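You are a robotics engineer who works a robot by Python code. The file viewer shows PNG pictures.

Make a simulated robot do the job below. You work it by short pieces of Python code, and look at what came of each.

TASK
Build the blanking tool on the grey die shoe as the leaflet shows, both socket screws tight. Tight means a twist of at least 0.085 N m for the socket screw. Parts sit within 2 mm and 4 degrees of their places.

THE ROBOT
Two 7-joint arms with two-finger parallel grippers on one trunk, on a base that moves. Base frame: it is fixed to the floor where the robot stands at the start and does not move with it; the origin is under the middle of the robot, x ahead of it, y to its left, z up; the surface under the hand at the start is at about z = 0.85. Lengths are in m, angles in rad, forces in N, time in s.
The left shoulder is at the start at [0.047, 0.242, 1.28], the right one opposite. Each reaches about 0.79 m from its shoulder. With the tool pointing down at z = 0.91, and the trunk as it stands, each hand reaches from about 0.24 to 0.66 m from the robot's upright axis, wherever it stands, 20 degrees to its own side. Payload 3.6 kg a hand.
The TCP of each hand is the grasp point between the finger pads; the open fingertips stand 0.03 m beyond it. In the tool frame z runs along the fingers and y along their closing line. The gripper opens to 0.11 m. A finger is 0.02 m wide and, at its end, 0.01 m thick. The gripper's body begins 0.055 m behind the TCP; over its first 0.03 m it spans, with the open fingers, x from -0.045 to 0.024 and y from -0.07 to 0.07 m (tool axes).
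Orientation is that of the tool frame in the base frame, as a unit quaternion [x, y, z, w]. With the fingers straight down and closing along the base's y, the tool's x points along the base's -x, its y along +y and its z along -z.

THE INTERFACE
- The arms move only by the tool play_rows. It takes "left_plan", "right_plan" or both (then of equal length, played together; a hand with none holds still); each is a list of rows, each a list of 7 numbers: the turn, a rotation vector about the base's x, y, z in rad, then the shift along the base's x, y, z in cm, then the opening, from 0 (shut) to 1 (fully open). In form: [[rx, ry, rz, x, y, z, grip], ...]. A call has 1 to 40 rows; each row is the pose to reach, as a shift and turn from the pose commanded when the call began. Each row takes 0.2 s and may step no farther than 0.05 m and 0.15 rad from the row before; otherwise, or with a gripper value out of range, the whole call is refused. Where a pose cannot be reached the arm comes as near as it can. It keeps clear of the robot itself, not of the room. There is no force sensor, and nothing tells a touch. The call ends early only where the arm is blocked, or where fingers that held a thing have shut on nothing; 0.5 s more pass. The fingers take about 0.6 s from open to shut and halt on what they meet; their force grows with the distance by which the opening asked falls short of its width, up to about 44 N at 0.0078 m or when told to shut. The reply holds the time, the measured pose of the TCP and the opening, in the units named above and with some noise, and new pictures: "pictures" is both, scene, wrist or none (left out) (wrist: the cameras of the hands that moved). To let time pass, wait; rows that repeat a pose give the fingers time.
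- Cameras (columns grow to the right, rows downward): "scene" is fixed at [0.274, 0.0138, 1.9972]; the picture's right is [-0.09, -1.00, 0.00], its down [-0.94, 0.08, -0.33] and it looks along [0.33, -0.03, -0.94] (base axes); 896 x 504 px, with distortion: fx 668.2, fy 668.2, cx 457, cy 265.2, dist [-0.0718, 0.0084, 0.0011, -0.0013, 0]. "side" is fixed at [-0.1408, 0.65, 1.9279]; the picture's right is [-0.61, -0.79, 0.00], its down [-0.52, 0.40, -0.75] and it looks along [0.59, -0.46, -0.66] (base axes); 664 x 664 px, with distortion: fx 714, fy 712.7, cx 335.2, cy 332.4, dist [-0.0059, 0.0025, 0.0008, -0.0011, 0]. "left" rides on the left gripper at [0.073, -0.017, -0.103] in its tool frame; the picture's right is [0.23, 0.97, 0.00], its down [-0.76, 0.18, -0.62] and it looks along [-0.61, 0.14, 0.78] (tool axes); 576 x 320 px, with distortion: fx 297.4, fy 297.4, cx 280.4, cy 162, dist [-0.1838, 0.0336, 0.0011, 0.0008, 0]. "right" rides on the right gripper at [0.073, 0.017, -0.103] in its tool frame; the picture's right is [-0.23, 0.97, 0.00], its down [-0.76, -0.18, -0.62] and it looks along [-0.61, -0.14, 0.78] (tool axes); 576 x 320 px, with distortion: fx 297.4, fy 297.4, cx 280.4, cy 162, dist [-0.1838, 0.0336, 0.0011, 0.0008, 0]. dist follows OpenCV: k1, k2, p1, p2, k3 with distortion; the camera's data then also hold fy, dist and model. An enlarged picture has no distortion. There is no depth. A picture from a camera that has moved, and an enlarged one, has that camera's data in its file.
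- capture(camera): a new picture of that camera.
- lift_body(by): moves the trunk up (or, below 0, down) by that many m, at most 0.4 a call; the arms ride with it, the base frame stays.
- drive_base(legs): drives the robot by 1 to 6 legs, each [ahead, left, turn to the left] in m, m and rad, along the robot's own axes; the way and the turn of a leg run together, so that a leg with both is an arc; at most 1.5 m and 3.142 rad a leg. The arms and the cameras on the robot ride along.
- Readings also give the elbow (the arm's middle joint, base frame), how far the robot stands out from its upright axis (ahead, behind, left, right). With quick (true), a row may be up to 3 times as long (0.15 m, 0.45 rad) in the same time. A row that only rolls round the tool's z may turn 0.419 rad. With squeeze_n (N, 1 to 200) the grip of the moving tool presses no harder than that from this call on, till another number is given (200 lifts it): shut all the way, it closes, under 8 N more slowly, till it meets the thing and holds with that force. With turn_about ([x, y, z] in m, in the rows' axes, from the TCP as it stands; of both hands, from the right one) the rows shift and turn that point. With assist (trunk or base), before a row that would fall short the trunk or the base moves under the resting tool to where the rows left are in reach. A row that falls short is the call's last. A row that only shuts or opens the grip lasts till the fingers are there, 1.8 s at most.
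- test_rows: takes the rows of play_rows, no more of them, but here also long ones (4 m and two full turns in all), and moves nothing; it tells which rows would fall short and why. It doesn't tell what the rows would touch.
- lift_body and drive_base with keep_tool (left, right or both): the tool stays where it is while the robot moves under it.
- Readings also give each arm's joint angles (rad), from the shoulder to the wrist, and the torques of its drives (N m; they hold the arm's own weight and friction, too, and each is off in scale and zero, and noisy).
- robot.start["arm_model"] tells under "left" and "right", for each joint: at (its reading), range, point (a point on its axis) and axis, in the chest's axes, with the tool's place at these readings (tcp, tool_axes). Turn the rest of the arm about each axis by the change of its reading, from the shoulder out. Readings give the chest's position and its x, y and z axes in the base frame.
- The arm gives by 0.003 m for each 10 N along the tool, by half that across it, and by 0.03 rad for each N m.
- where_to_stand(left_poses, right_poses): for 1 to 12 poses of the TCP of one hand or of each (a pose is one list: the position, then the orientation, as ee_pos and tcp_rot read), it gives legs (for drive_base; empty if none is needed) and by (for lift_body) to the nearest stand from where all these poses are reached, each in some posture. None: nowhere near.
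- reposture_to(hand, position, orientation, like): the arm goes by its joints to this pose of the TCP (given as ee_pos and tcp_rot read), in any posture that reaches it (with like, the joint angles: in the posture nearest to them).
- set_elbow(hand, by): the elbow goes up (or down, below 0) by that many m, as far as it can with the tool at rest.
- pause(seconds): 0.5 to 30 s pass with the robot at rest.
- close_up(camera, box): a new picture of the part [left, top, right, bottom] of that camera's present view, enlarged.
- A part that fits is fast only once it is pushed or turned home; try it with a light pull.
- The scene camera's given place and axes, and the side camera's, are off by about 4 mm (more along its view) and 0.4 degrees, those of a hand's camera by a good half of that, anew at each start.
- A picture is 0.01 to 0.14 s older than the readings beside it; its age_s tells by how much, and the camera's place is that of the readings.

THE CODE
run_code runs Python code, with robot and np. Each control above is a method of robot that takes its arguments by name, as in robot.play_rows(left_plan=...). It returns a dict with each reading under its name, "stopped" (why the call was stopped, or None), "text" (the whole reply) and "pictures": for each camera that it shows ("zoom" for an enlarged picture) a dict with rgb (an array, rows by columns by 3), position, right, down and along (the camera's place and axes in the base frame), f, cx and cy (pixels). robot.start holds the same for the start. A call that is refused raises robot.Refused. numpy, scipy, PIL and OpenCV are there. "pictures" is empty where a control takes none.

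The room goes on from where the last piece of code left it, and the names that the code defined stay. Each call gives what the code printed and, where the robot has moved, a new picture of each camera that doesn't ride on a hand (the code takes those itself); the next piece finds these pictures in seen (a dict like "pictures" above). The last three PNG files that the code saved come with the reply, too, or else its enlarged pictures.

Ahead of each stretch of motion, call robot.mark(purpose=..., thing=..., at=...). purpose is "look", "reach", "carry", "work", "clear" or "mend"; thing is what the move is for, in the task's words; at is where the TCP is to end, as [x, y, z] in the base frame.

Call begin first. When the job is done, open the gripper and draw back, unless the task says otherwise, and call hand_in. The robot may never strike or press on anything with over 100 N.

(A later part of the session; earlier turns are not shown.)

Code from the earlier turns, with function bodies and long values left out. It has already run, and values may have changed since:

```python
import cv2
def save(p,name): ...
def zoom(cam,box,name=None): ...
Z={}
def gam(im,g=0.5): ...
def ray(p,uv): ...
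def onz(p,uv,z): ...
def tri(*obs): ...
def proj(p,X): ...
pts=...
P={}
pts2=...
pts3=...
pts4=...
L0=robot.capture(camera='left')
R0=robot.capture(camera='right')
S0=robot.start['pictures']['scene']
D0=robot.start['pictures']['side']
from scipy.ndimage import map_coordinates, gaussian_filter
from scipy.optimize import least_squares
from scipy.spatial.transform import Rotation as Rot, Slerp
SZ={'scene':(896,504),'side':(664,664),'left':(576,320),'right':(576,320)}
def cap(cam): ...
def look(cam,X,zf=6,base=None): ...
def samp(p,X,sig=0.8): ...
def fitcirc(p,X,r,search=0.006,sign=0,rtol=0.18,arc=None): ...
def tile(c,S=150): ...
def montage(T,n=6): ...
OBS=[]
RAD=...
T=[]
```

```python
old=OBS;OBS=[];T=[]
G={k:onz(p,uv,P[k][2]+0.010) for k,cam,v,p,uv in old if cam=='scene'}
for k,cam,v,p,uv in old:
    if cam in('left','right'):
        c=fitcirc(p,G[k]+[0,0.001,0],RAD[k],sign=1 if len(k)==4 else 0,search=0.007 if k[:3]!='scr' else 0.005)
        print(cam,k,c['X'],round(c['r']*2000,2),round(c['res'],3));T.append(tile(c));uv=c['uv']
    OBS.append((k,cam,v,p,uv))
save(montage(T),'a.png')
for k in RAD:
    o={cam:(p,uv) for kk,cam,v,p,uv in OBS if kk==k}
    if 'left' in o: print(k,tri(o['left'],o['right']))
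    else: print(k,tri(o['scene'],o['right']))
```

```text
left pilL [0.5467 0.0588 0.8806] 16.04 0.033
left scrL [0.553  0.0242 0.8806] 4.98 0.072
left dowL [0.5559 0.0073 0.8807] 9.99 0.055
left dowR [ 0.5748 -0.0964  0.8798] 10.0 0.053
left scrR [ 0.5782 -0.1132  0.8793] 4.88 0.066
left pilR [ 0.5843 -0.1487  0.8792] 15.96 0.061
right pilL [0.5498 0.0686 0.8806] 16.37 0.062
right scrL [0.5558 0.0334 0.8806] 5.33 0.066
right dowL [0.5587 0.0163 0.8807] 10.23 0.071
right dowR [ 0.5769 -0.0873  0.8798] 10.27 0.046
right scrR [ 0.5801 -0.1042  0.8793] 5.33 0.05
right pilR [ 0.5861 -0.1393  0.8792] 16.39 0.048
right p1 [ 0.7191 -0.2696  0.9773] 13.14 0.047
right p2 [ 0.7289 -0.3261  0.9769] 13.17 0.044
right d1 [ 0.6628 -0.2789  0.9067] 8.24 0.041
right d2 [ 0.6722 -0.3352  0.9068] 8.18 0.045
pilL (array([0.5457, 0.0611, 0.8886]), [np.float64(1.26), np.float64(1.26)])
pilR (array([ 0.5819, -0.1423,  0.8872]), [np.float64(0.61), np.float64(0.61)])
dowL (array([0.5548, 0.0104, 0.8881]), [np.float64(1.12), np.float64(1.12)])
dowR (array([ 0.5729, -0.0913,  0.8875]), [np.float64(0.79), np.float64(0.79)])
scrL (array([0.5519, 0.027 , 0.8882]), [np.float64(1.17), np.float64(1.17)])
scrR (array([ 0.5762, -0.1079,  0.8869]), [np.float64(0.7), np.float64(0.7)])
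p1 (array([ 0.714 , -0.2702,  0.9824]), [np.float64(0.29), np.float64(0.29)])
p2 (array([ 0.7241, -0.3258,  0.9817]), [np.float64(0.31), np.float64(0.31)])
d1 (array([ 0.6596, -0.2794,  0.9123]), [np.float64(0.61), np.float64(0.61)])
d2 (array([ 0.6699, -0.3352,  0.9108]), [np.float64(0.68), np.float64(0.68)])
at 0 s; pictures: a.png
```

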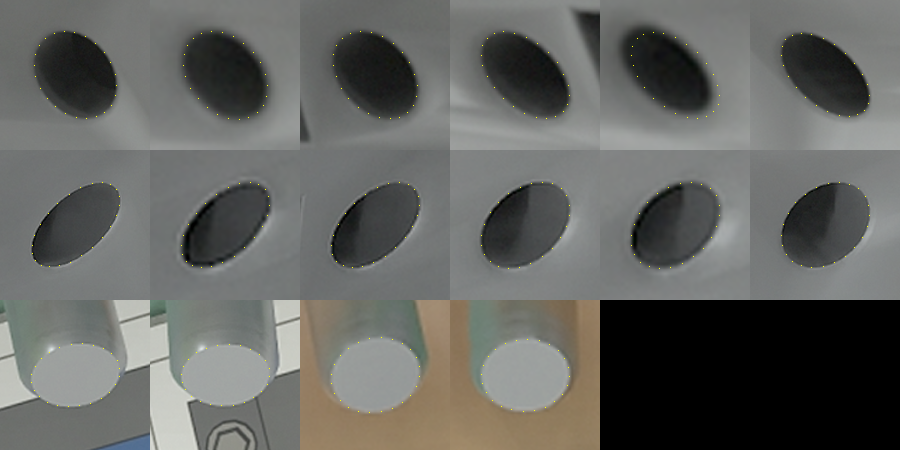

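```python
R0=Rot.from_quat([0,1,0,0])
def Y(deg,tilt=0): return Rot.from_euler('z',deg,degrees=True)*Rot.from_euler('y',-tilt,degrees=True)*R0
def pose(p,R): return [float(x) for x in p]+[float(x) for x in R.as_quat()]
TH=10.1;U=np.array([np.cos(np.radians(TH)),np.sin(np.radians(TH)),0]);V=np.array([-U[1],U[0],0]);EZ=np.array([0,0,1.])
rack=[pose([.672,-.337,.92],Y(10)),pose([.728,-.328,1.02],Y(10)),pose([.728,-.328,.97],Y(10)),pose([.55,.06,1.0],Y(10)),pose([.555,.028,.935],Y(10)),pose([.567,-.04,.92],Y(100))]
strip=[pose([1.04,-.455,.882],Y(6.6))]
die=[pose([.845,.398,.882],Y(39-90))]
blue=[pose([.68,.33,.92],Y(-80)),pose([.567,-.04,1.03],Y(-80))]
for name,kw in [('rack',dict(right_poses=rack)),('strip',dict(right_poses=strip)),('die',dict(left_poses=die)),('rack+die',dict(right_poses=rack,left_poses=die+blue)),('rack+strip',dict(right_poses=rack+strip)),('all',dict(right_poses=rack+strip,left_poses=die+blue)),('rack+blue',dict(right_poses=rack,left_poses=blue))]:
    try: print(name,robot.where_to_stand(**kw)['text'])
    except Exception as e: print(name,e)
a=zoom('right',[60,100,260,260]);b=zoom('right',[370,60,570,220]);c=zoom('left',[30,60,230,220]);d=zoom('left',[340,100,540,260])
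Z['rf1'],Z['rf2'],Z['lf1'],Z['lf2']=a,b,c,d
save(gam(montage([a['rgb'],b['rgb'],c['rgb'],d['rgb']],2),0.7),'a.png')
Z['s_rh']=zoom('side',[480,180,590,290]);save(gam(Z['s_rh']['rgb'],0.7),'b.png')
save(zoom('side',[400,330,664,664]),'c.png')
```

```text
rack legs: [[0.225, 0.0, 0.0]]
by: 0.0
strip legs: [[0.375, -0.225, 0.0], [0.0, 0.0, 0.524]]
by: -0.1
die legs: [[0.3, 0.15, 0.0]]
by: -0.1
rack+die legs: [[0.225, 0.075, 0.0], [0.0, 0.0, -0.262]]
by: -0.1
rack+strip legs: [[0.3, -0.375, 0.0], [0.0, 0.0, 1.047]]
by: 0.0
all legs: None
by: None
rack+blue legs: [[0.225, 0.0, 0.0]]
by: 0.0
at 0 s; pictures: scene, side, a.png, b.png, c.png
```

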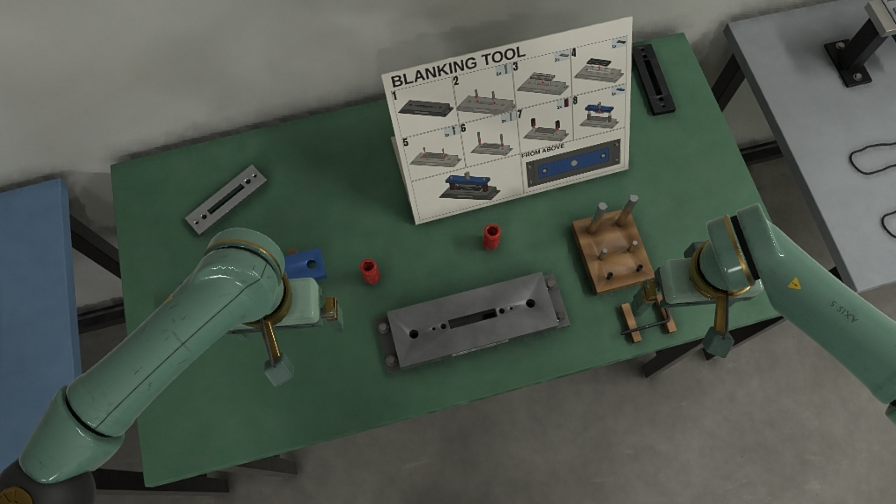

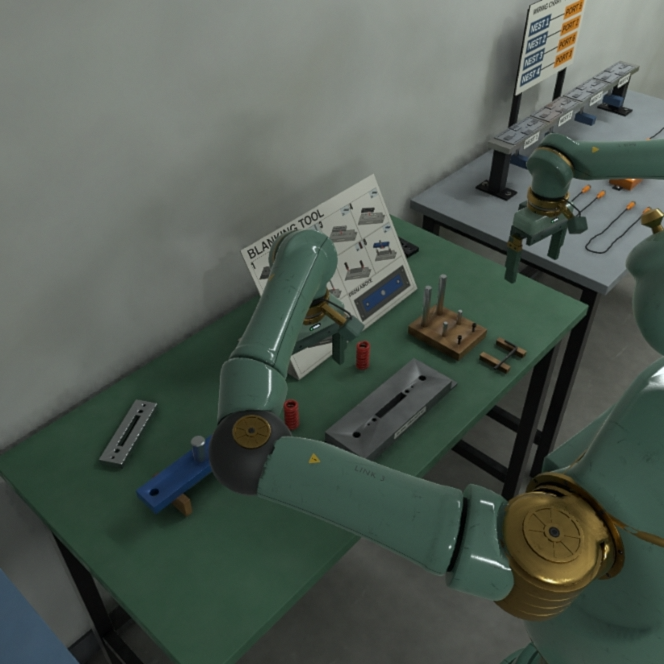

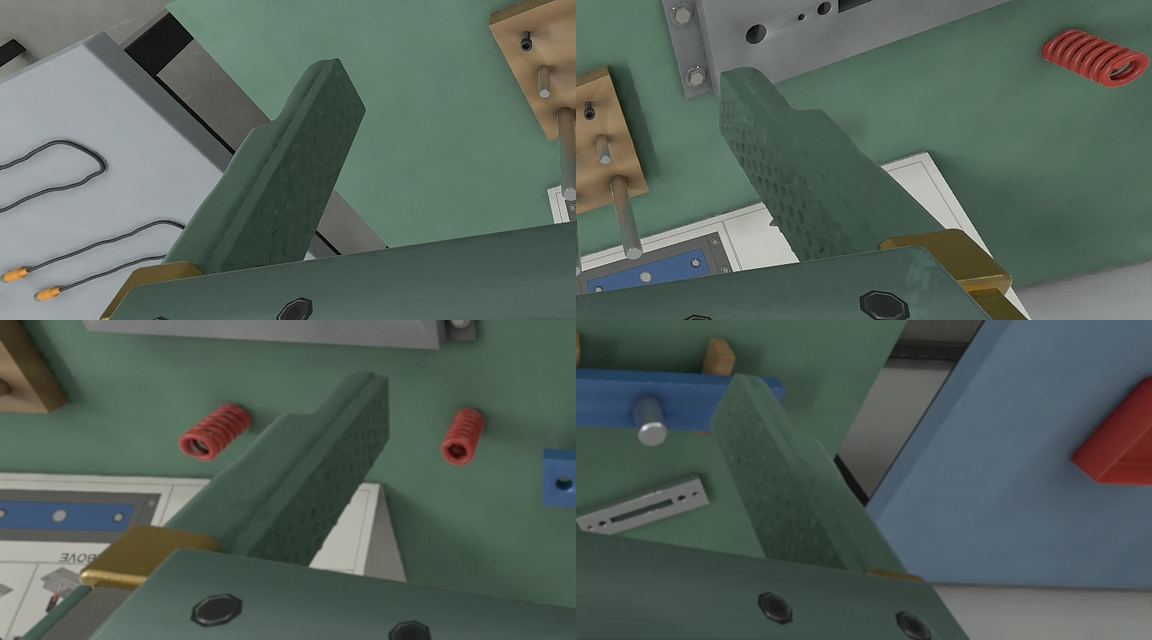

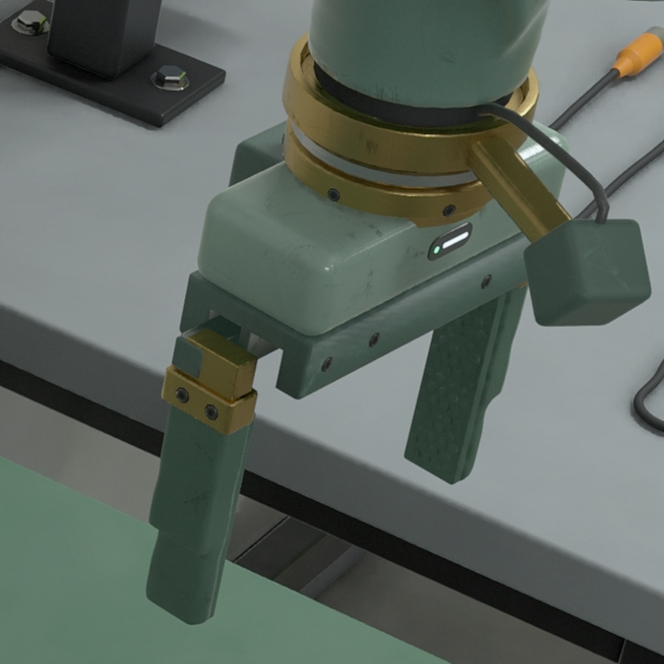

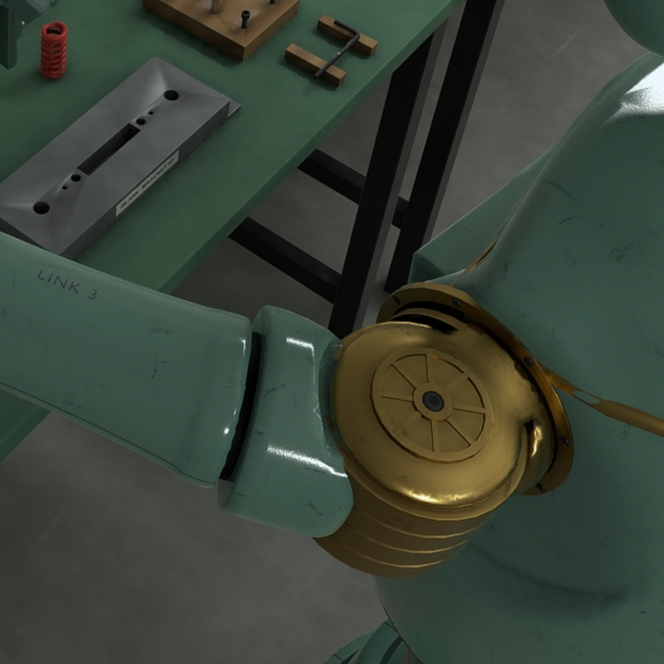

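```python
OBS=[o for o in OBS if not(o[0]=='scrR' and o[1]=='left')]
B={c:cap(c) for c in SZ}
def up(X,dz=0.014):
    o=S0['position'];return o+(X-o)*(X[2]+dz-o[2])/(X[2]-o[2])
P['strD1']=onz(Z['black'],(476,381),0.852);P['strD2']=onz(Z['black'],(386,133),0.852)
P['strS1']=onz(Z['black'],(491,423),0.852);P['strS2']=onz(Z['black'],(372,95),0.852)
RAD.update(dieD1=.0053,dieD2=.0053,dieS1=.0033,dieS2=.0033,strD1=.0053,strD2=.0053,strS1=.0033,strS2=.0033,s1=.0048,s2=.0048,bluL=.0085,bluR=.0085,shank=.0105)
T=[];new=[]
def add(k,cam,X,sign,view=0,search=.006,zf=7,base=None):
    p=look(cam,X,zf,base if base is not None else B[cam]);c=fitcirc(p,X,RAD[k],sign=sign,search=search)
    print(len(new),cam,k,c['X'],round(c['r']*2000,2),round(c['res'],3));T.append(tile(c));new.append((k,cam,view,p,c['uv']));return c
for k in ['dieD1','dieD2','dieS1','dieS2']:
    for cam in ['scene','side']: add(k,cam,P[k],1)
    add(k,'left',up(P[k]),1,search=.008)
for k in ['strD1','strS1']:
    for cam in ['scene','side']: add(k,cam,P[k],1,search=.008)
for k in ['strD2','strS2']: add(k,'scene',P[k],1)
X,e=tri((Z['spr'],(149,302)),(B['left'],(268,136)));print(X,e);P['bluR']=X
add('bluR','scene',X,1);add('bluR','left',X,1)
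X,e=tri((Z['s_left'],(499,245)),(B['left'],(339,155)));print(X,e);P['shank']=X
add('shank','side',X,0);add('shank','left',X,0)
P['bluL']=onz(Z['s_left'],(306,473),P['bluR'][2]);add('bluL','side',P['bluL'],1)
save(montage(T),'a.png')
save(gam(look('left',P['shank'],3,B['left'])['rgb'],.7),'b.png')
Z['r0_scr']=look('right',up((P['s1']+P['s2'])/2),7,B['right']);save(cv2.resize(gam(Z['r0_scr']['rgb'],.5),None,fx=2,fy=2,interpolation=cv2.INTER_CUBIC),'c.png')
```

```text
0 scene dieD1 [0.8171 0.4434 0.8519] 10.58 0.039
1 side dieD1 [0.8138 0.4415 0.8519] 10.48 0.073
2 left dieD1 [0.8037 0.4346 0.8659] 10.07 0.079
3 scene dieD2 [0.8834 0.3613 0.8519] 10.6 0.056
4 side dieD2 [0.8794 0.3597 0.8519] 10.43 0.068
5 left dieD2 [0.8691 0.354  0.8659] 9.98 0.103
6 scene dieS1 [0.8062 0.4568 0.852 ] 6.73 0.064
7 side dieS1 [0.8028 0.4549 0.852 ] 6.59 0.062
8 left dieS1 [0.793  0.4478 0.866 ] 6.12 0.08
9 scene dieS2 [0.8944 0.348  0.8515] 6.76 0.058
10 side dieS2 [0.8907 0.3462 0.8515] 6.52 0.064
11 left dieS2 [0.8802 0.3409 0.8655] 6.11 0.117
12 scene strD1 [ 0.9953 -0.4654  0.852 ] 10.47 0.057
13 side strD1 [ 0.9893 -0.4604  0.852 ] 10.07 0.109
14 scene strS1 [ 0.978  -0.4676  0.852 ] 6.6 0.061
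15 side strS1 [ 0.9722 -0.4627  0.852 ] 6.13 0.139
16 scene strD2 [ 1.1007 -0.4532  0.852 ] 10.47 0.052
17 scene strS2 [ 1.1177 -0.4509  0.852 ] 6.66 0.072
[0.685  0.2296 0.9006] [np.float64(2.85), np.float64(2.85)]
18 scene bluR [0.6855 0.2323 0.9006] 16.95 0.102
19 left bluR [0.6835 0.2285 0.9006] 16.83 0.034
[0.6683 0.3337 0.9391] [np.float64(1.0), np.float64(1.0)]
20 side shank [0.6702 0.3338 0.9391] 21.26 0.034
21 left shank [0.6709 0.3368 0.9391] 21.93 0.04
22 side bluL [0.6452 0.4395 0.9006] 16.6 0.049
at 0 s; pictures: a.png, b.png, c.png
```

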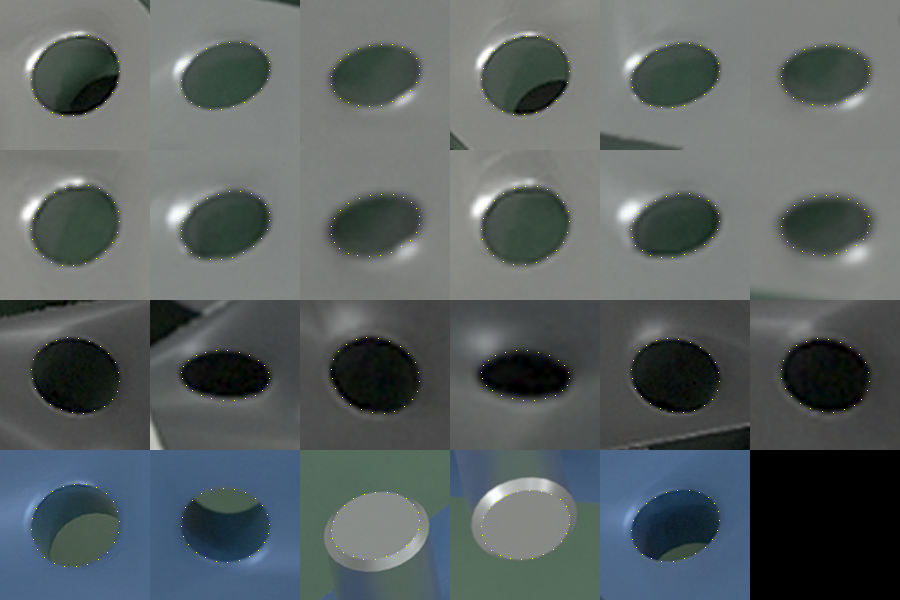

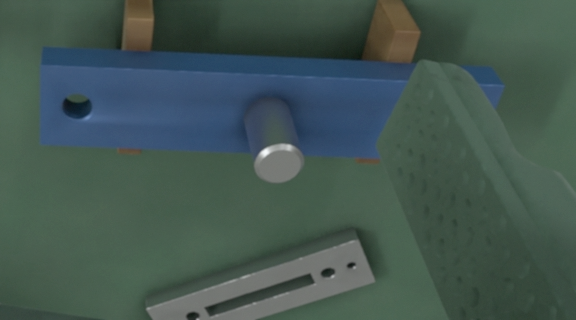

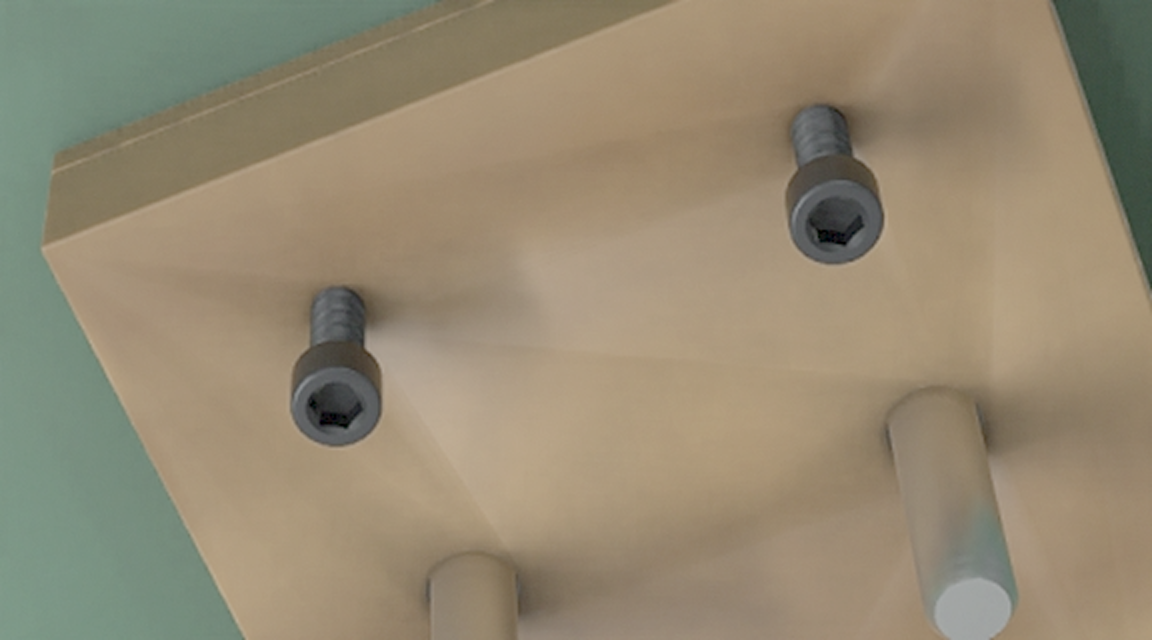

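```python
OBS+=new
def camR(p):
    M=np.c_[p['right'],p['down'],p['along']];u,s,vt=np.linalg.svd(M);return u@vt
def mnom(sg):
    az=np.radians(13.18);ti=np.radians(38.54)
    al=np.array([-np.sin(ti)*np.cos(az),-sg*np.sin(ti)*np.sin(az),np.cos(ti)]);ri=np.array([-sg*np.sin(az),np.cos(az),0])
    return np.array([0.0733,sg*0.01715,-0.1028]),np.c_[ri,np.cross(al,ri),al]
MN={'right':mnom(1),'left':mnom(-1)}
def toolof(p,cam):
    t,M=MN[cam];Rt=camR(p)@M.T;return p['position']-Rt@t,Rt
FT={};T=[]
for cam in ['right','left']:
    t,Rt=toolof(B[cam],cam);print(t,Rot.from_matrix(Rt).as_quat())
    for s in(-1,1):
        p=look(cam,t+Rt@[0,s*.055,.026],6,B[cam]);FT[cam,s]=p;im=gam(p['rgb'],.6).copy()
        for x in(-.01,.01):
            q=proj(p,t+Rt@[x,s*.055,.03]);print(cam,s,x,q);cv2.circle(im,tuple(np.round(q).astype(int)),2,(255,0,0),-1)
            for z in (.025,.02,.015,.01): cv2.circle(im,tuple(np.round(proj(p,t+Rt@[x,s*.055,z])).astype(int)),1,(255,255,0),-1)
        T.append(im)
save(montage(T,2),'a.png')
```

```text
[ 0.4892 -0.307   1.1717] [ 0.0003  1.     -0.0006  0.    ]
right -1 -0.01 [353.619  222.2549]
right -1 0.01 [263.8078  53.0733]
right 1 -0.01 [260.6697 244.0782]
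right 1 0.01 [260.5179  43.7023]
[0.5    0.204  1.1889] [ 0.0001  1.      0.0001 -0.    ]
left -1 -0.01 [315.7081 243.8279]
left -1 0.01 [315.8679  44.1743]
left 1 -0.01 [222.2048 222.4549]
left 1 0.01 [312.2972  52.7424]
at 0 s; pictures: a.png
```

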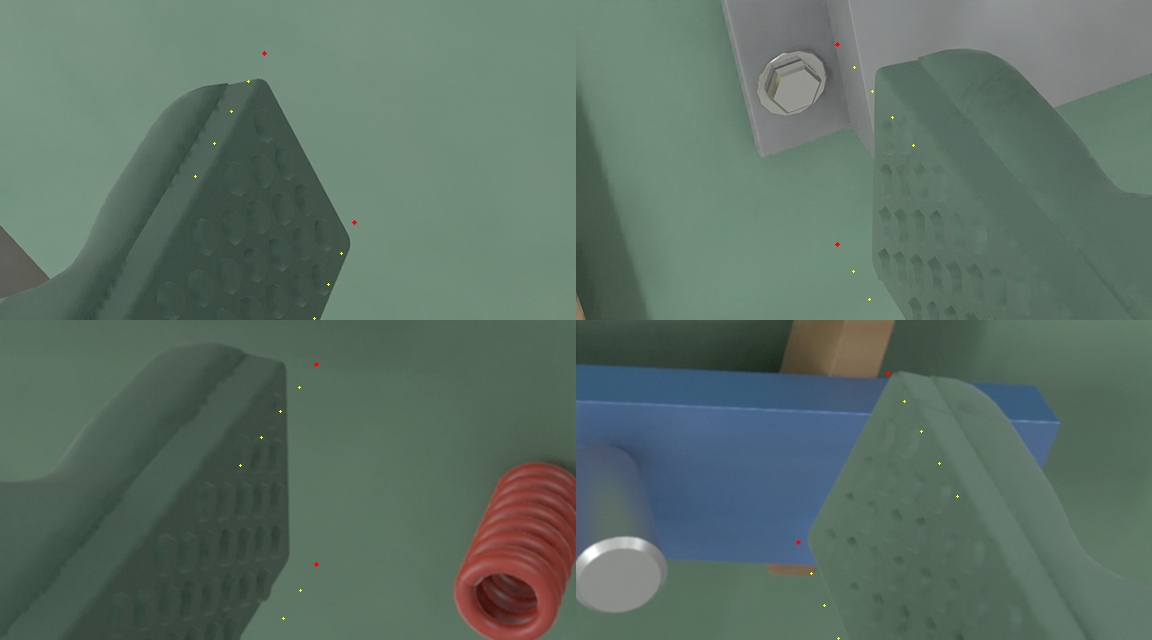

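```python
FOBS=[('right',-1,1,(265,78)),('right',-1,-1,(351,243)),('right',1,1,(300,68)),('right',1,-1,(296,268)),('left',-1,1,(286,42)),('left',-1,-1,(289.5,238)),('left',1,1,(321,51)),('left',1,-1,(232,221))]
CAMS=['scene','side','left','right'];DEL={c:np.zeros(6) for c in CAMS};W={}
SAMEZ=[['pilL','pilR','dowL','dowR','scrL','scrR'],['p1','p2'],['d1','d2'],['dieD1','dieD2','dieS1','dieS2'],['strD1','strD2','strS1','strS2'],['bluL','bluR'],['s1','s2']]
SAMED=[(('dowL','dowR'),('dieD1','dieD2')),(('dowL','dowR'),('strD1','strD2')),(('scrL','scrR'),('dieS1','dieS2')),(('scrL','scrR'),('strS1','strS2')),(('pilL','pilR'),('bluL','bluR'))]
def corr(p,cam=None):
    cam=cam or p['cam'];raw=p.get('raw',p);d=DEL[cam];R=camR(raw);q=dict(raw);q['position']=raw['position']+R@d[:3];R=R@Rot.from_rotvec(d[3:]).as_matrix()
    q['right'],q['down'],q['along']=R.T;q['raw']=raw;q['cam']=cam;return q
def BA(verbose=True,vs=(0.0001,0.0002)):
    names=sorted({o[0] for o in OBS});ni={k:i for i,k in enumerate(names)}
    views=sorted({(o[1],o[2]) for o in OBS if o[1] in MN});vi={v:i for i,v in enumerate(views)}
    C=np.array([o[3].get('raw',o[3])['position'] for o in OBS]);Rm=np.array([camR(o[3].get('raw',o[3])) for o in OBS])
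    xy=np.array([[(o[4][0]-o[3]['cx'])/o[3]['f'],(o[4][1]-o[3]['cy'])/o[3]['f']] for o in OBS]);sg=np.array([0.5/o[3]['f'] if o[1] in('scene','side') else 0.0005 for o in OBS])
    ci=np.array([CAMS.index(o[1]) for o in OBS]);pi=np.array([ni[o[0]] for o in OBS]);vv=np.array([vi.get((o[1],o[2]),len(views)) for o in OBS])
    def un(x): return x[:24].reshape(4,6),x[24:27],x[27:27+3*len(names)].reshape(-1,3),x[27+3*len(names):].reshape(-1,6)
    def f(x):
        d,fg,X,vn=un(x);dd=d[ci]+np.vstack([vn,np.zeros(6)])[vv]
        Xc=np.einsum('nij,ni->nj',Rm,X[pi]-C)-dd[:,:3];Xc=Rot.from_rotvec(-dd[:,3:]).apply(Xc)
        r=[((Xc[:,:2]/Xc[:,2:]-xy)/sg[:,None]).ravel()]
        for cam,s,sx,uv in FOBS:
            t,M=MN[cam];e=d[CAMS.index(cam)];p=FT[cam,s];q=Rot.from_rotvec(-e[3:]).apply(M.T@(np.array([sx*fg[0],s*fg[1],fg[2]])-t)-e[:3])
            r.append((q[:2]/q[2]*p['f']+[p['cx'],p['cy']]-uv)/1.5)
        r.append((fg-[.0098,.055,.030])/[.0005,.0002,.0004])
        r.append((d/np.array([[.003,.003,.005]+[.005]*3]*2+[[.002,.002,.003]+[.003]*3]*2)).ravel())
        r.append((vn/([vs[0]]*3+[vs[1]]*3)).ravel())
        for g in SAMEZ:
            g=[ni[k] for k in g if k in ni]
            if g: r.append((X[g,2]-X[g,2].mean())/0.00005)
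        for (a,b),(c,e) in SAMED: r.append([(np.linalg.norm(X[ni[a]]-X[ni[b]])-np.linalg.norm(X[ni[c]]-X[ni[e]]))/0.00005])
        return np.concatenate(r)
    x0=np.r_[np.ravel([DEL[c] for c in CAMS]),.0098,.055,.03,np.ravel([W.get(k,P.get(k)) for k in names]),np.zeros(6*len(views))]
    o=least_squares(f,x0,x_scale=1e-3,loss='soft_l1',f_scale=2.5);d,fg,X,vn=un(o.x);sd=un(np.sqrt(np.diag(np.linalg.pinv(o.jac.T@o.jac))))
    for i,c in enumerate(CAMS): DEL[c]=d[i].copy()
    for k in names: W[k]=X[ni[k]].copy()
    rr=np.linalg.norm(o.fun[:2*len(OBS)].reshape(-1,2),axis=1)
    print('cost',round(o.cost,1),'fg',fg,'bad',[(OBS[i][:3],round(rr[i],1)) for i in np.where(rr>2.5)[0]],'fing',o.fun[2*len(OBS):2*len(OBS)+16].round(1))
    for i,c in enumerate(CAMS): print(c,(d[i]*1000).round(2),(sd[0][i]*1000).round(2))
    for k in names:
        if verbose is True or (verbose and k in verbose): print(k,(W[k]*1000).round(2),(sd[2][ni[k]]*1000).round(2))
    return vn
BA()
```

```text
cost 14.6 fg [0.0096 0.0551 0.0298] bad [] fing [-0.7  0.4  0.9  0.8 -0.2  0.1  0.1 -1.7  0.3 -1.  -0.   0.7 -0.2  0.8 -0.3 -0.3]
scene [ 1.82 -3.99  4.58 -6.    0.1  -0.53] [1.32 1.33 0.9  1.27 1.13 0.91]
side [ 0.7  -0.52  5.28  2.39  2.13 -0.15] [1.25 1.69 1.38 1.28 0.98 1.12]
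left [ 0.87 -0.24  4.01  0.37 -1.38  3.56] [0.2  0.35 0.63 1.61 1.13 0.82]
right [-1.12 -2.87  4.07 -1.28 -1.83 -4.37] [0.23 0.37 0.64 1.79 1.32 0.73]
bluL [644.31 433.64 904.77] [0.87 0.63 1.15]
bluR [680.39 228.58 904.77] [0.71 0.45 1.15]
d1 [ 658.18 -281.27  908.7 ] [0.72 0.36 1.07]
d2 [ 667.94 -336.57  908.7 ] [0.75 0.41 1.07]
dieD1 [808.09 436.08 860.79] [0.82 0.73 1.1 ]
dieD2 [873.29 354.94 860.79] [0.85 0.67 1.1 ]
dieS1 [797.37 449.31 860.78] [0.82 0.74 1.1 ]
dieS2 [883.98 341.67 860.79] [0.86 0.66 1.1 ]
dowL [556.29   9.78 879.65] [0.58 0.25 0.99]
dowR [574.3  -92.74 879.66] [0.59 0.25 0.99]
p1 [ 712.54 -271.77  978.66] [0.73 0.36 0.97]
p2 [ 722.29 -327.03  978.66] [0.76 0.4  0.97]
pilL [547.29  61.04 879.66] [0.57 0.27 0.99]
pilR [ 583.33 -144.03  879.66] [0.61 0.27 0.99]
scrL [553.38  26.54 879.65] [0.57 0.25 0.99]
scrR [ 577.28 -109.53  879.66] [0.6  0.25 0.99]
shank [662.59 331.13 951.12] [0.7  0.52 1.  ]
strD1 [ 983.94 -460.46  860.31] [1.16 0.69 1.45]
strD2 [1087.29 -448.03  860.32] [1.22 0.72 1.45]
strS1 [ 966.94 -462.61  860.32] [1.14 0.69 1.45]
strS2 [1104.07 -445.77  860.32] [1.23 0.73 1.45]
at 0 s; pictures: none, as the robot has not moved
```

```python
TH=9.97;U=np.array([np.cos(np.radians(TH)),np.sin(np.radians(TH)),0]);V=np.array([-U[1],U[0],0])
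ST=dict(robot.start);CMD={};GR={'left':1.0,'right':1.0};LOG=[]
def upd(r):
    ST.update({k:v for k,v in r.items() if k!='pictures'});LOG.append({k:v for k,v in r.items() if k not in('pictures','text')})
    if r.get('stopped'): print('STOPPED',r['stopped'],r['text'])
    return r
def meas(h):
    t,Rt=toolof(cap(h),h);return t,Rot.from_matrix(Rt)
def ypr(R): return (R*R0.inv()).as_euler('ZYX',degrees=True)
def show(h):
    t,R=meas(h)
    print(h,'t=%.1f'%ST['time'],'read',np.round(np.array(ST[h+'_ee_pos'])*1000,1),'cam',(t*1000).round(2),ypr(R).round(2),'cmd',(CMD[h][0]*1000).round(2),ypr(CMD[h][1]).round(2),'open',ST[h+'_opening'],'\n   q',ST[h+'_joint angles'],'tau',ST[h+'_joint torques'])
def sync():
    for h in('left','right'): CMD[h]=meas(h)
def leg_to(x,y,hd,frm=None):
    x0,y0,h0=frm if frm is not None else ST['robot x, y, heading'];th=hd-h0;a=h0+th/2;k=1 if abs(th)<1e-6 else (th/2)/np.sin(th/2)
    d=np.array([x-x0,y-y0]);return [float(k*(d@[np.cos(a),np.sin(a)])),float(k*(d@[-np.sin(a),np.cos(a)])),float(th)]
def ridden(h,x,y,hd):
    x0,y0,h0=ST['robot x, y, heading'];return [float(v) for v in Rot.from_euler('z',hd-h0).apply(np.array(ST[h+'_ee_pos'])-[x0,y0,0])+[x,y,0]]
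def mark(purpose,thing,at): robot.mark(purpose=purpose,thing=thing,at=[float(v) for v in at])
A=0.16*U-0.20*V
mark('reach','dowel pin',W['d1']+[0,0,.016])
r=upd(robot.drive_base(legs=[leg_to(A[0],A[1],np.radians(TH))]));print(r['text'])
sync();show('left');show('right')
B={c:cap(c) for c in SZ};save(montage([B['left']['rgb'],B['right']['rgb']],2),'a.png')
```

```text
time: 2.7
left_ee_pos: [0.6506, 0.1137, 1.1878]
left_tcp_rot: [-0.082, 0.997, 0.0, -0.001]
left_opening: 0.1099
left_joint angles: [1.81, 0.67, -1.494, 1.58, 2.464, -2.175, 1.688]
left_joint torques: [14.03, -0.18, 6.62, -0.68, 0.1, -0.05, 0.01]
left_elbow: [0.4242, 0.2896, 1.3258]
right_ee_pos: [0.723, -0.3913, 1.1725]
right_tcp_rot: [-0.081, 0.997, 0.0, -0.001]
right_opening: 0.1101
right_joint angles: [2.267, 0.826, -2.21, 1.632, -1.681, 1.682, -3.012]
right_joint torques: [14.4, -2.79, 6.7, -2.78, -0.14, 0.15, 0.04]
right_elbow: [0.5025, -0.5756, 1.3983]
trunk travel left (down, up): [-0.395, 0.368]
robot x, y, heading: [0.1898, -0.1708, 0.163]
stands out: [0.555, 0.306, 0.48, 0.534]
chest position: [0.2191, -0.1645, 1.282]
chest axes: [[0.9837, 0.1624, -0.0773], [-0.1629, 0.9866, 0.0004], [0.0763, 0.0122, 0.997]]
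left t=2.7 read [ 650.6  113.7 1187.8] cam [ 651.42  113.8  1189.37] [9.37 0.11 0.05] cmd [ 651.42  113.8  1189.37] [9.37 0.11 0.05] open 0.1099 
   q [1.81, 0.67, -1.494, 1.58, 2.464, -2.175, 1.688] tau [14.03, -0.18, 6.62, -0.68, 0.1, -0.05, 0.01]
right t=2.7 read [ 723.  -391.3 1172.5] cam [ 722.61 -391.16 1172.28] [ 9.4   0.18 -0.03] cmd [ 722.61 -391.16 1172.28] [ 9.4   0.18 -0.03] open 0.1101 
   q [2.267, 0.826, -2.21, 1.632, -1.681, 1.682, -3.012] tau [14.4, -2.79, 6.7, -2.78, -0.14, 0.15, 0.04]
at 3 s; pictures: scene, side, a.png
```

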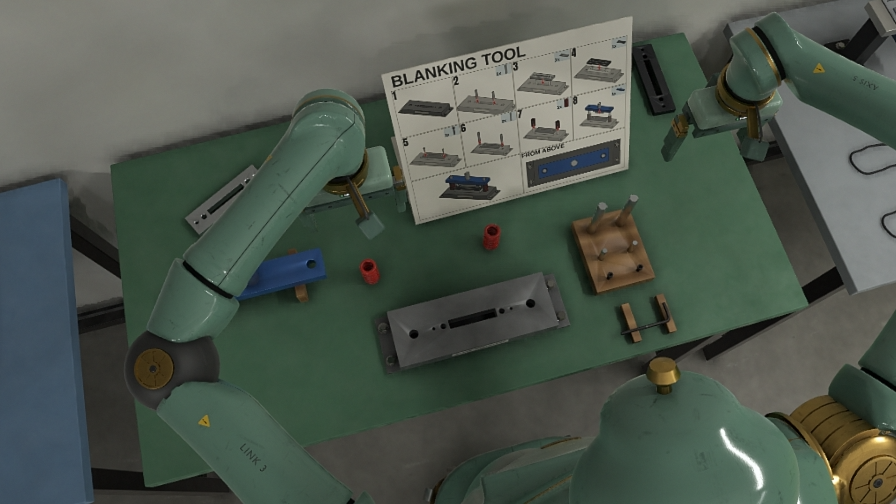

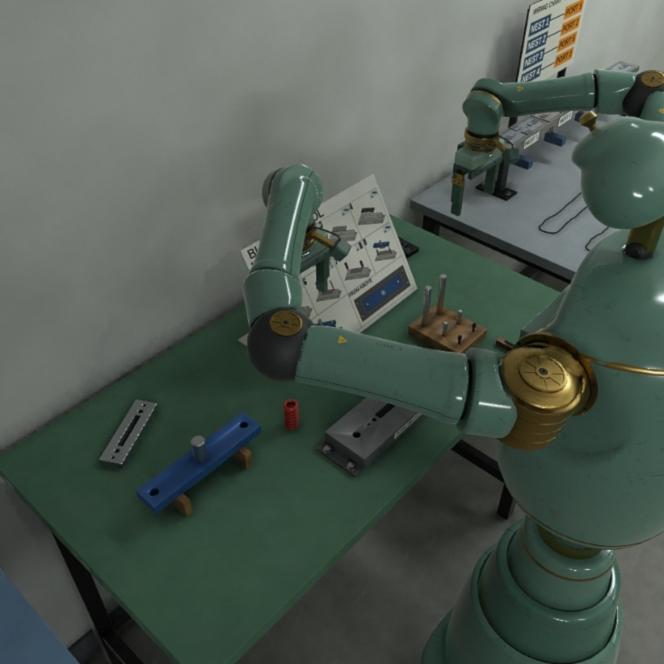

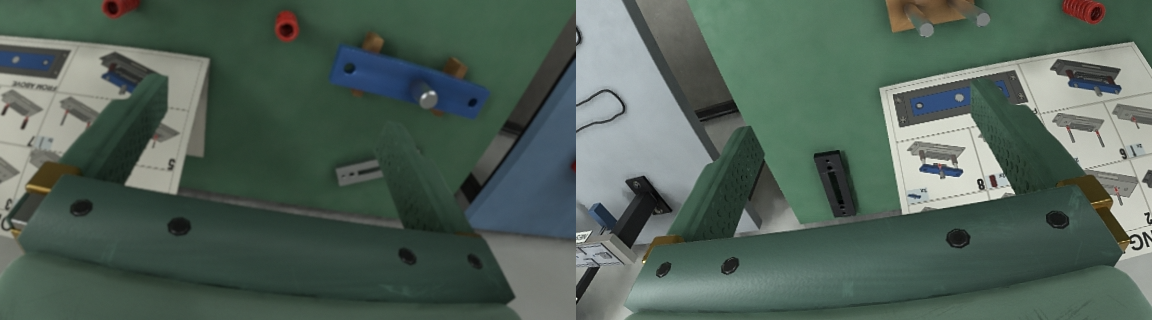

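```python
SIGN={k:1 for k in RAD};SIGN.update(p1=0,p2=0,d1=0,d2=0,shank=0,s1=0,s2=0)
def observe(cam,keys,search=.0025,zf=6):
    b=corr(cap(cam),cam);out=[]
    for k in keys:
        X=W[k];uv=proj(b,X)
        if not(4<uv[0]<SZ[cam][0]-4 and 4<uv[1]<SZ[cam][1]-4): print(k,'out of view');continue
        z=min(zf,SZ[cam][1]/(3.2*RAD[k]*b['f']/np.linalg.norm(X-b['position'])))
        p=corr(look(cam,X,z,b));c=fitcirc(p,X,RAD[k],sign=SIGN[k],search=search)
        print(len(new),cam,k,(c['X']*1000).round(2),'d',((c['X']-X)*1000).round(2),'dia',round(c['r']*2000,2),'res',round(c['res'],3));T.append(tile(c));new.append((k,cam,ST['time'],p['raw'],c['uv']));out.append(c)
    return out
T=[];new=[]
W['s1']=onz(corr(Z['rack'],'scene'),(380,394),0.893);W['s2']=onz(corr(Z['rack'],'scene'),(512,360),0.893)
observe('left',['bluL','bluR','shank','dieD2','dieS2']);observe('right',['p1','p2','strD1','strD2','strS1','strS2'],search=.004);observe('side',['bluR','s1','s2']);observe('scene',['s1','s2'])
for k in['s1','s2']:
    c=fitcirc(corr(Z['r0_scr']),W[k],.0048,search=.001);T.append(tile(c));print(k,c['X'],c['r']);new.append((k,'right',0,Z['r0_scr'],c['uv']))
save(montage(T),'a.png')
Z['key2']=zoom('scene',[590,280,710,355],'b.png')
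Z['s_blue']=zoom('side',[130,380,310,530],'c.png')
```

```text
0 left bluL [644.61 433.76 904.77] d [0.3  0.12 0.  ] dia 16.3 res 0.132
1 left bluR [680.98 228.67 904.77] d [0.59 0.08 0.  ] dia 16.5 res 0.034
2 left shank [662.93 331.5  951.12] d [0.34 0.37 0.  ] dia 20.92 res 0.073
3 left dieD2 [873.53 355.25 860.79] d [0.24 0.31 0.  ] dia 10.12 res 0.087
4 left dieS2 [884.34 342.1  860.79] d [0.36 0.43 0.  ] dia 6.14 res 0.089
5 right p1 [ 711.32 -270.62  978.66] d [-1.22  1.14  0.  ] dia 12.84 res 0.027
6 right p2 [ 721.12 -325.92  978.66] d [-1.17  1.11  0.  ] dia 12.84 res 0.024
7 right strD1 [ 983.62 -458.59  860.31] d [-0.32  1.87  0.  ] dia 10.34 res 0.063
8 right strD2 [1087.29 -445.73  860.32] d [0.  2.3 0. ] dia 10.29 res 0.078
9 right strS1 [ 966.57 -460.7   860.32] d [-0.37  1.91  0.  ] dia 6.53 res 0.073
10 right strS2 [1104.48 -443.59  860.32] d [0.41 2.18 0.  ] dia 6.49 res 0.106
11 side bluR [680.39 228.62 904.77] d [-0.    0.04  0.  ] dia 16.46 res 0.067
12 side s1 [ 618.51 -287.77  893.  ] d [-0.03  0.18  0.  ] dia 9.29 res 0.158
13 side s2 [ 628.16 -342.97  893.  ] d [0.15 0.11 0.  ] dia 9.33 res 0.17
14 scene s1 [ 618.71 -288.16  893.  ] d [ 0.17 -0.21  0.  ] dia 9.7 res 0.095
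15 scene s2 [ 628.35 -343.32  893.  ] d [ 0.33 -0.24  0.  ] dia 9.57 res 0.104
s1 [ 0.6184 -0.2881  0.893 ] 0.00482472617488494
s2 [ 0.6281 -0.3433  0.893 ] 0.004795123688201523
at 3 s; pictures: a.png, b.png, c.png
```

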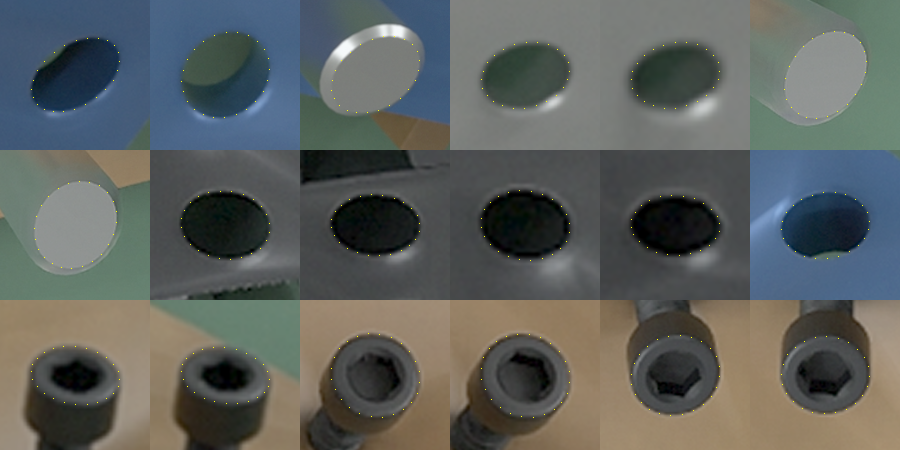

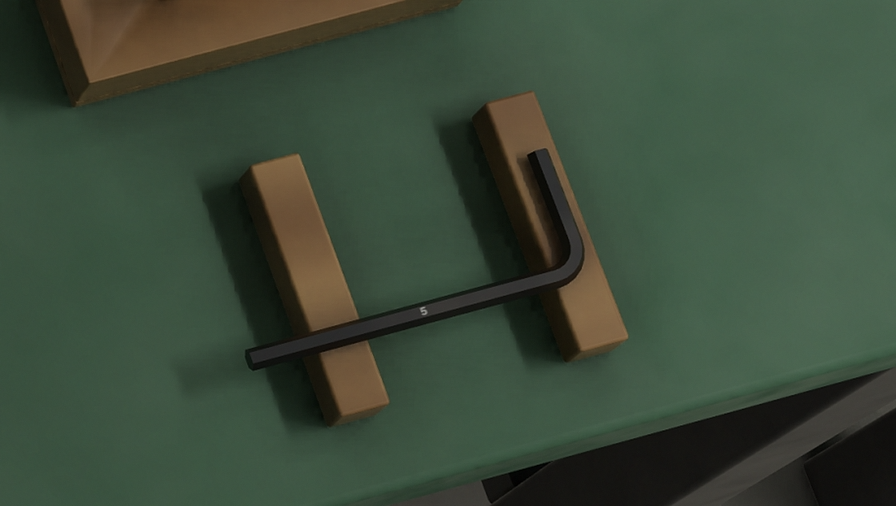

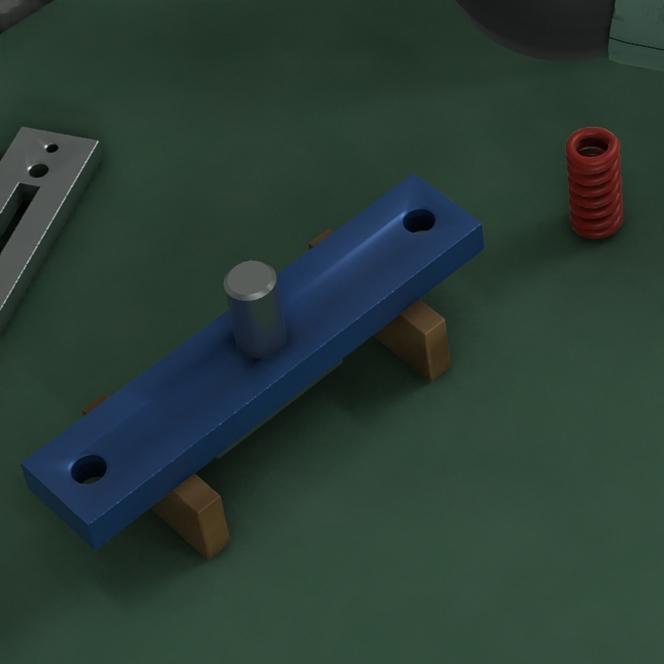

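```python
OBS+=[o for i,o in enumerate(new) if i not in(0,12,13)]
print((BA()*1000).round(2))
def path(h,wps,n=None,v=0.042,w=0.13,blend=0.04,start=None,ease=True):
    """wps: (pos,Rot or None,grip or None[,speed m/row]); returns absolute poses, one per row"""
    p0,Ra=start or CMD[h];pts=[(np.array(p0,float),Ra,GR[h],v)]
    for q in wps: pts.append((np.array(q[0],float),q[1] if len(q)>1 and q[1] is not None else pts[-1][1],q[2] if len(q)>2 and q[2] is not None else pts[-1][2],q[3] if len(q)>3 else v))
    m=len(pts)-1;s=np.linspace(0,m,200*m+1);Pp=np.array([q[0] for q in pts]);X=np.stack([np.interp(s,np.arange(m+1),Pp[:,i]) for i in range(3)],1);L=np.linalg.norm(np.diff(Pp,axis=0),axis=1)
    for i in range(1,m):
        b=min(blend,.45*L[i-1],.45*L[i])
        if b<1e-4: continue
        a0=Pp[i]+(Pp[i-1]-Pp[i])*b/L[i-1];a1=Pp[i]+(Pp[i+1]-Pp[i])*b/L[i];d=np.where(s<i,(s-i)*L[i-1],(s-i)*L[i]);k=abs(d)<b;t=((d[k]/b+1)/2)[:,None]
        X[k]=(1-t)**2*a0+2*t*(1-t)*Pp[i]+t*t*a1
    sl=Slerp(np.arange(m+1),Rot.concatenate([q[1] for q in pts]));Rs=sl(s);g=np.interp(s,np.arange(m+1),[q[2] for q in pts])
    vv=np.array([pts[min(int(x)+1,m)][3] for x in s[:-1]])
    c=np.maximum.reduce([np.linalg.norm(np.diff(X,axis=0),axis=1)/vv,(Rs[1:]*Rs[:-1].inv()).magnitude()/w,abs(np.diff(g))/0.3])+1e-9;c=np.r_[0,np.cumsum(c)]
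    e=1.0 if ease and c[-1]>1.5 else 0
    N=max(1,int(np.ceil(c[-1]+e-1e-3)));N=max(N,n or 0);t=np.arange(1,N+1,dtype=float)
    u=np.where(t>=N,N-e,t-e/2)/(N-e)
    ss=np.clip(np.interp(u*c[-1],c,s),0,m)
    return [(np.array([np.interp(x,s,X[:,i]) for i in range(3)]),sl(x),float(np.interp(x,s,g))) for x in ss]
def rows(h,ps):
    p0,Ra=CMD[h];return [[float(x) for x in np.r_[(R*Ra.inv()).as_rotvec(),(p-p0)*100,np.clip(g,0,1)]] for p,R,g in ps]
def test(**pl):
    n=max(len(v) for v in pl.values());pl={h:v+[v[-1]]*(n-len(v)) for h,v in pl.items()}
    if n>40: pl={h:[v[int(round(i))] for i in np.linspace(0,n-1,40)] for h,v in pl.items()}
    r=robot.test_rows(**{h+'_plan':rows(h,v) for h,v in pl.items()});print(n,'rows:',r['text']);return r
def play(opt={},quiet=False,**pl):
    n=max(len(v) for v in pl.values());pl={h:v+[v[-1]]*(n-len(v)) for h,v in pl.items()}
    for i in range(0,n,40):
        r=upd(robot.play_rows(**{h+'_plan':rows(h,v[i:i+40]) for h,v in pl.items()},**opt))
        for h,v in pl.items(): q=v[i:i+40][-1];CMD[h]=(q[0],q[1]);GR[h]=q[2]
        if r.get('stopped'):
            for h in pl: show(h)
            raise RuntimeError('stopped')
    ex=set(r)-set(robot.start)
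    if ex: print({k:r[k] for k in ex})
    if not quiet:
        for h in pl: show(h)
    return r
def op(mm): return mm/110
SC=(W['dowL']+W['dowR'])/2
LW=(np.r_[(SC+0.29*V+0.01*U)[:2],1.13],Y(-90,12))
pr=path('right',[(W['d1']+[0,0,.10],Y(TH),op(32)),(W['d1']+[0,0,.045],)])
pl=path('left',[(LW[0],LW[1],op(85))])
test(right=pr,left=pl);print(len(pr),len(pl))
test(right=path('right',[(W['d1']+[0,0,.10],Y(TH),op(32)),(W['d1']+[0,0,.015],),(W['dowL']+[0,0,.12],),(W['dowL']+[0,0,.03],),(W['d2']+[0,0,.015],)]))
```

```text
cost 35.9 fg [0.0097 0.0554 0.0298] bad [] fing [-1.2  0.4  0.5  0.9 -0.2 -0.2  0.2 -1.9  0.7 -0.4  0.4  1.1 -0.7  0.8 -0.6 -0.5]
scene [ 4.43 -3.13  5.02 -5.59 -2.06  0.31] [0.91 0.96 0.82 0.96 0.78 0.58]
side [0.65 0.32 4.94 3.23 2.51 0.76] [1.05 1.37 1.01 1.06 0.73 0.87]
left [ 0.87 -0.12  3.17  0.44 -1.38  4.02] [0.16 0.34 0.72 1.49 0.82 0.56]
right [-1.01 -2.7   3.52 -0.72 -2.35 -4.27] [0.15 0.33 0.73 1.33 0.82 0.67]
bluL [644.27 433.33 905.4 ] [0.6 0.4 0.9]
bluR [680.12 228.41 905.41] [0.51 0.29 0.9 ]
d1 [ 657.05 -280.79  910.09] [0.48 0.24 0.86]
d2 [ 666.72 -335.95  910.09] [0.48 0.27 0.86]
dieD1 [807.56 435.75 862.15] [0.6  0.45 1.04]
dieD2 [872.6  354.63 862.15] [0.6  0.41 1.04]
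dieS1 [796.86 448.97 862.14] [0.6  0.45 1.04]
dieS2 [883.28 341.39 862.16] [0.6  0.41 1.04]
dowL [555.75   9.77 880.53] [0.48 0.22 0.81]
dowR [573.67 -92.63 880.54] [0.48 0.22 0.81]
p1 [ 711.01 -271.28  980.24] [0.42 0.2  0.8 ]
p2 [ 720.7  -326.39  980.24] [0.43 0.2  0.81]
pilL [546.79  61.02 880.53] [0.49 0.23 0.81]
pilR [ 582.66 -143.89  880.53] [0.47 0.23 0.81]
s1 [ 617.98 -287.79  893.4 ] [0.54 0.26 1.04]
s2 [ 627.59 -342.88  893.4 ] [0.55 0.3  1.04]
scrL [552.85  26.52 880.52] [0.48 0.22 0.81]
scrR [ 576.63 -109.4   880.53] [0.48 0.22 0.81]
shank [662.2  330.99 952.09] [0.5  0.35 0.84]
strD1 [ 980.66 -458.5   863.72] [0.69 0.45 1.24]
strD2 [1083.87 -446.11  863.71] [0.73 0.46 1.24]
strS1 [ 963.71 -460.62  863.72] [0.69 0.45 1.24]
strS2 [1100.67 -443.9   863.71] [0.73 0.46 1.24]
[[-0.    0.04 -0.04 -0.12 -0.02  0.06]
 [ 0.01 -0.11 -0.03  0.17  0.02 -0.05]
 [ 0.2  -0.04 -0.02  0.07  0.29 -0.02]
 [-0.13  0.08  0.07 -0.1  -0.28  0.05]]
15 rows: every row is in reach
8 15
25 rows: every row is in reach
at 3 s; pictures: scene, side
```

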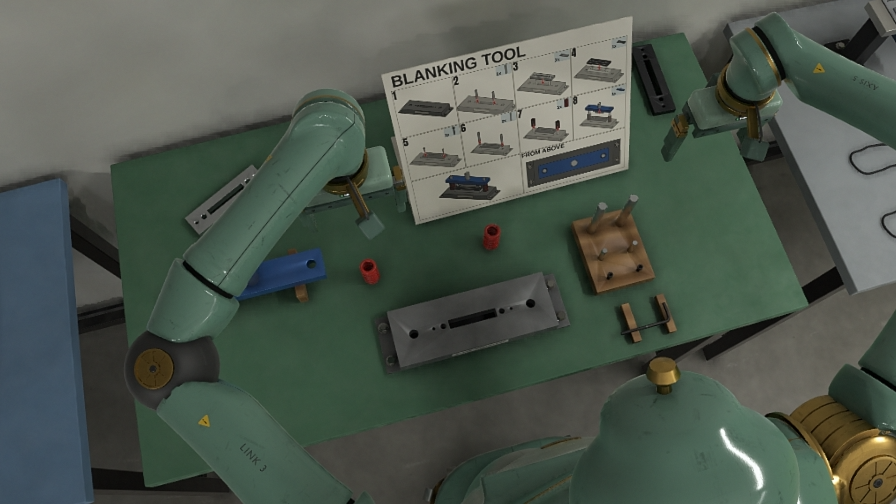

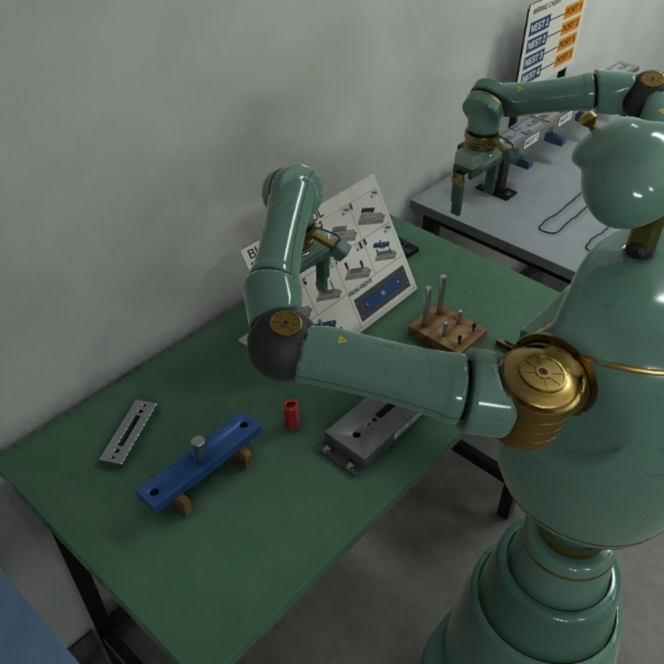

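```python
mark('reach','dowel pin',W['d1']+[0,0,.017])
pr=path('right',[(W['d1']+[0,0,.11],Y(TH),op(32)),(W['d1']+[0,0,.045],None,None,.025)],n=15)
play(right=pr,left=pl)
T=[];new=[]
observe('right',['d1','d2','s1','s2']);observe('left',['pilL','scrL','dowL','dowR','scrR','pilR'])
save(montage(T),'a.png')
def hands(name='b.png'): save(gam(montage([cap('left')['rgb'],cap('right')['rgb']],2),.75),name)
hands()
```

```text
{"left joints allow a turn about the tool's z of": [3.142, -3.491], "right joints allow a turn about the tool's z of": [5.934, -0.698]}
right t=6.1 read [ 656.9 -280.8  955.5] cam [ 656.5  -280.31  955.69] [10.02  0.11 -0.08] cmd [ 657.05 -280.79  955.09] [9.97 0.   0.  ] open 0.032 
   q [1.761, 0.609, -2.171, 1.789, -1.927, 1.213, -2.33] tau [15.35, 0.97, 6.31, -0.38, -0.22, 0.08, 0.08]
left t=6.1 read [ 524.   245.6 1129.6] cam [ 522.49  246.56 1130.14] [-89.99 -11.84   0.01] cmd [ 524.35  245.92 1130.  ] [-90. -12.   0.] open 0.086 
   q [1.173, 1.265, -0.894, 1.941, 2.454, -2.149, -0.326] tau [9.36, 4.42, 6.35, -0.08, 0.27, 0.01, 0.11]
0 right d1 [ 656.44 -280.18  910.09] d [-0.6   0.61  0.  ] dia 7.97 res 0.015
1 right d2 [ 665.91 -334.88  910.09] d [-0.81  1.06  0.  ] dia 7.95 res 0.016
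2 right s1 [ 617.37 -287.01  893.4 ] d [-0.61  0.79  0.  ] dia 9.72 res 0.018
3 right s2 [ 627.01 -341.8   893.4 ] d [-0.57  1.08  0.  ] dia 9.65 res 0.054
4 left pilL [545.15  60.54 880.53] d [-1.63 -0.48  0.  ] dia 15.87 res 0.055
5 left scrL [550.94  26.27 880.52] d [-1.91 -0.25  0.  ] dia 4.79 res 0.075
6 left dowL [553.82   9.53 880.53] d [-1.93 -0.24  0.  ] dia 9.84 res 0.061
7 left dowR [571.37 -92.73 880.54] d [-2.3 -0.1  0. ] dia 9.67 res 0.095
8 left scrR [ 574.18 -109.39  880.53] d [-2.45  0.01  0.  ] dia 4.54 res 0.1
9 left pilR [ 580.07 -143.76  880.53] d [-2.59  0.13  0.  ] dia 15.56 res 0.107
at 6 s; pictures: scene, side, a.png, b.png
```

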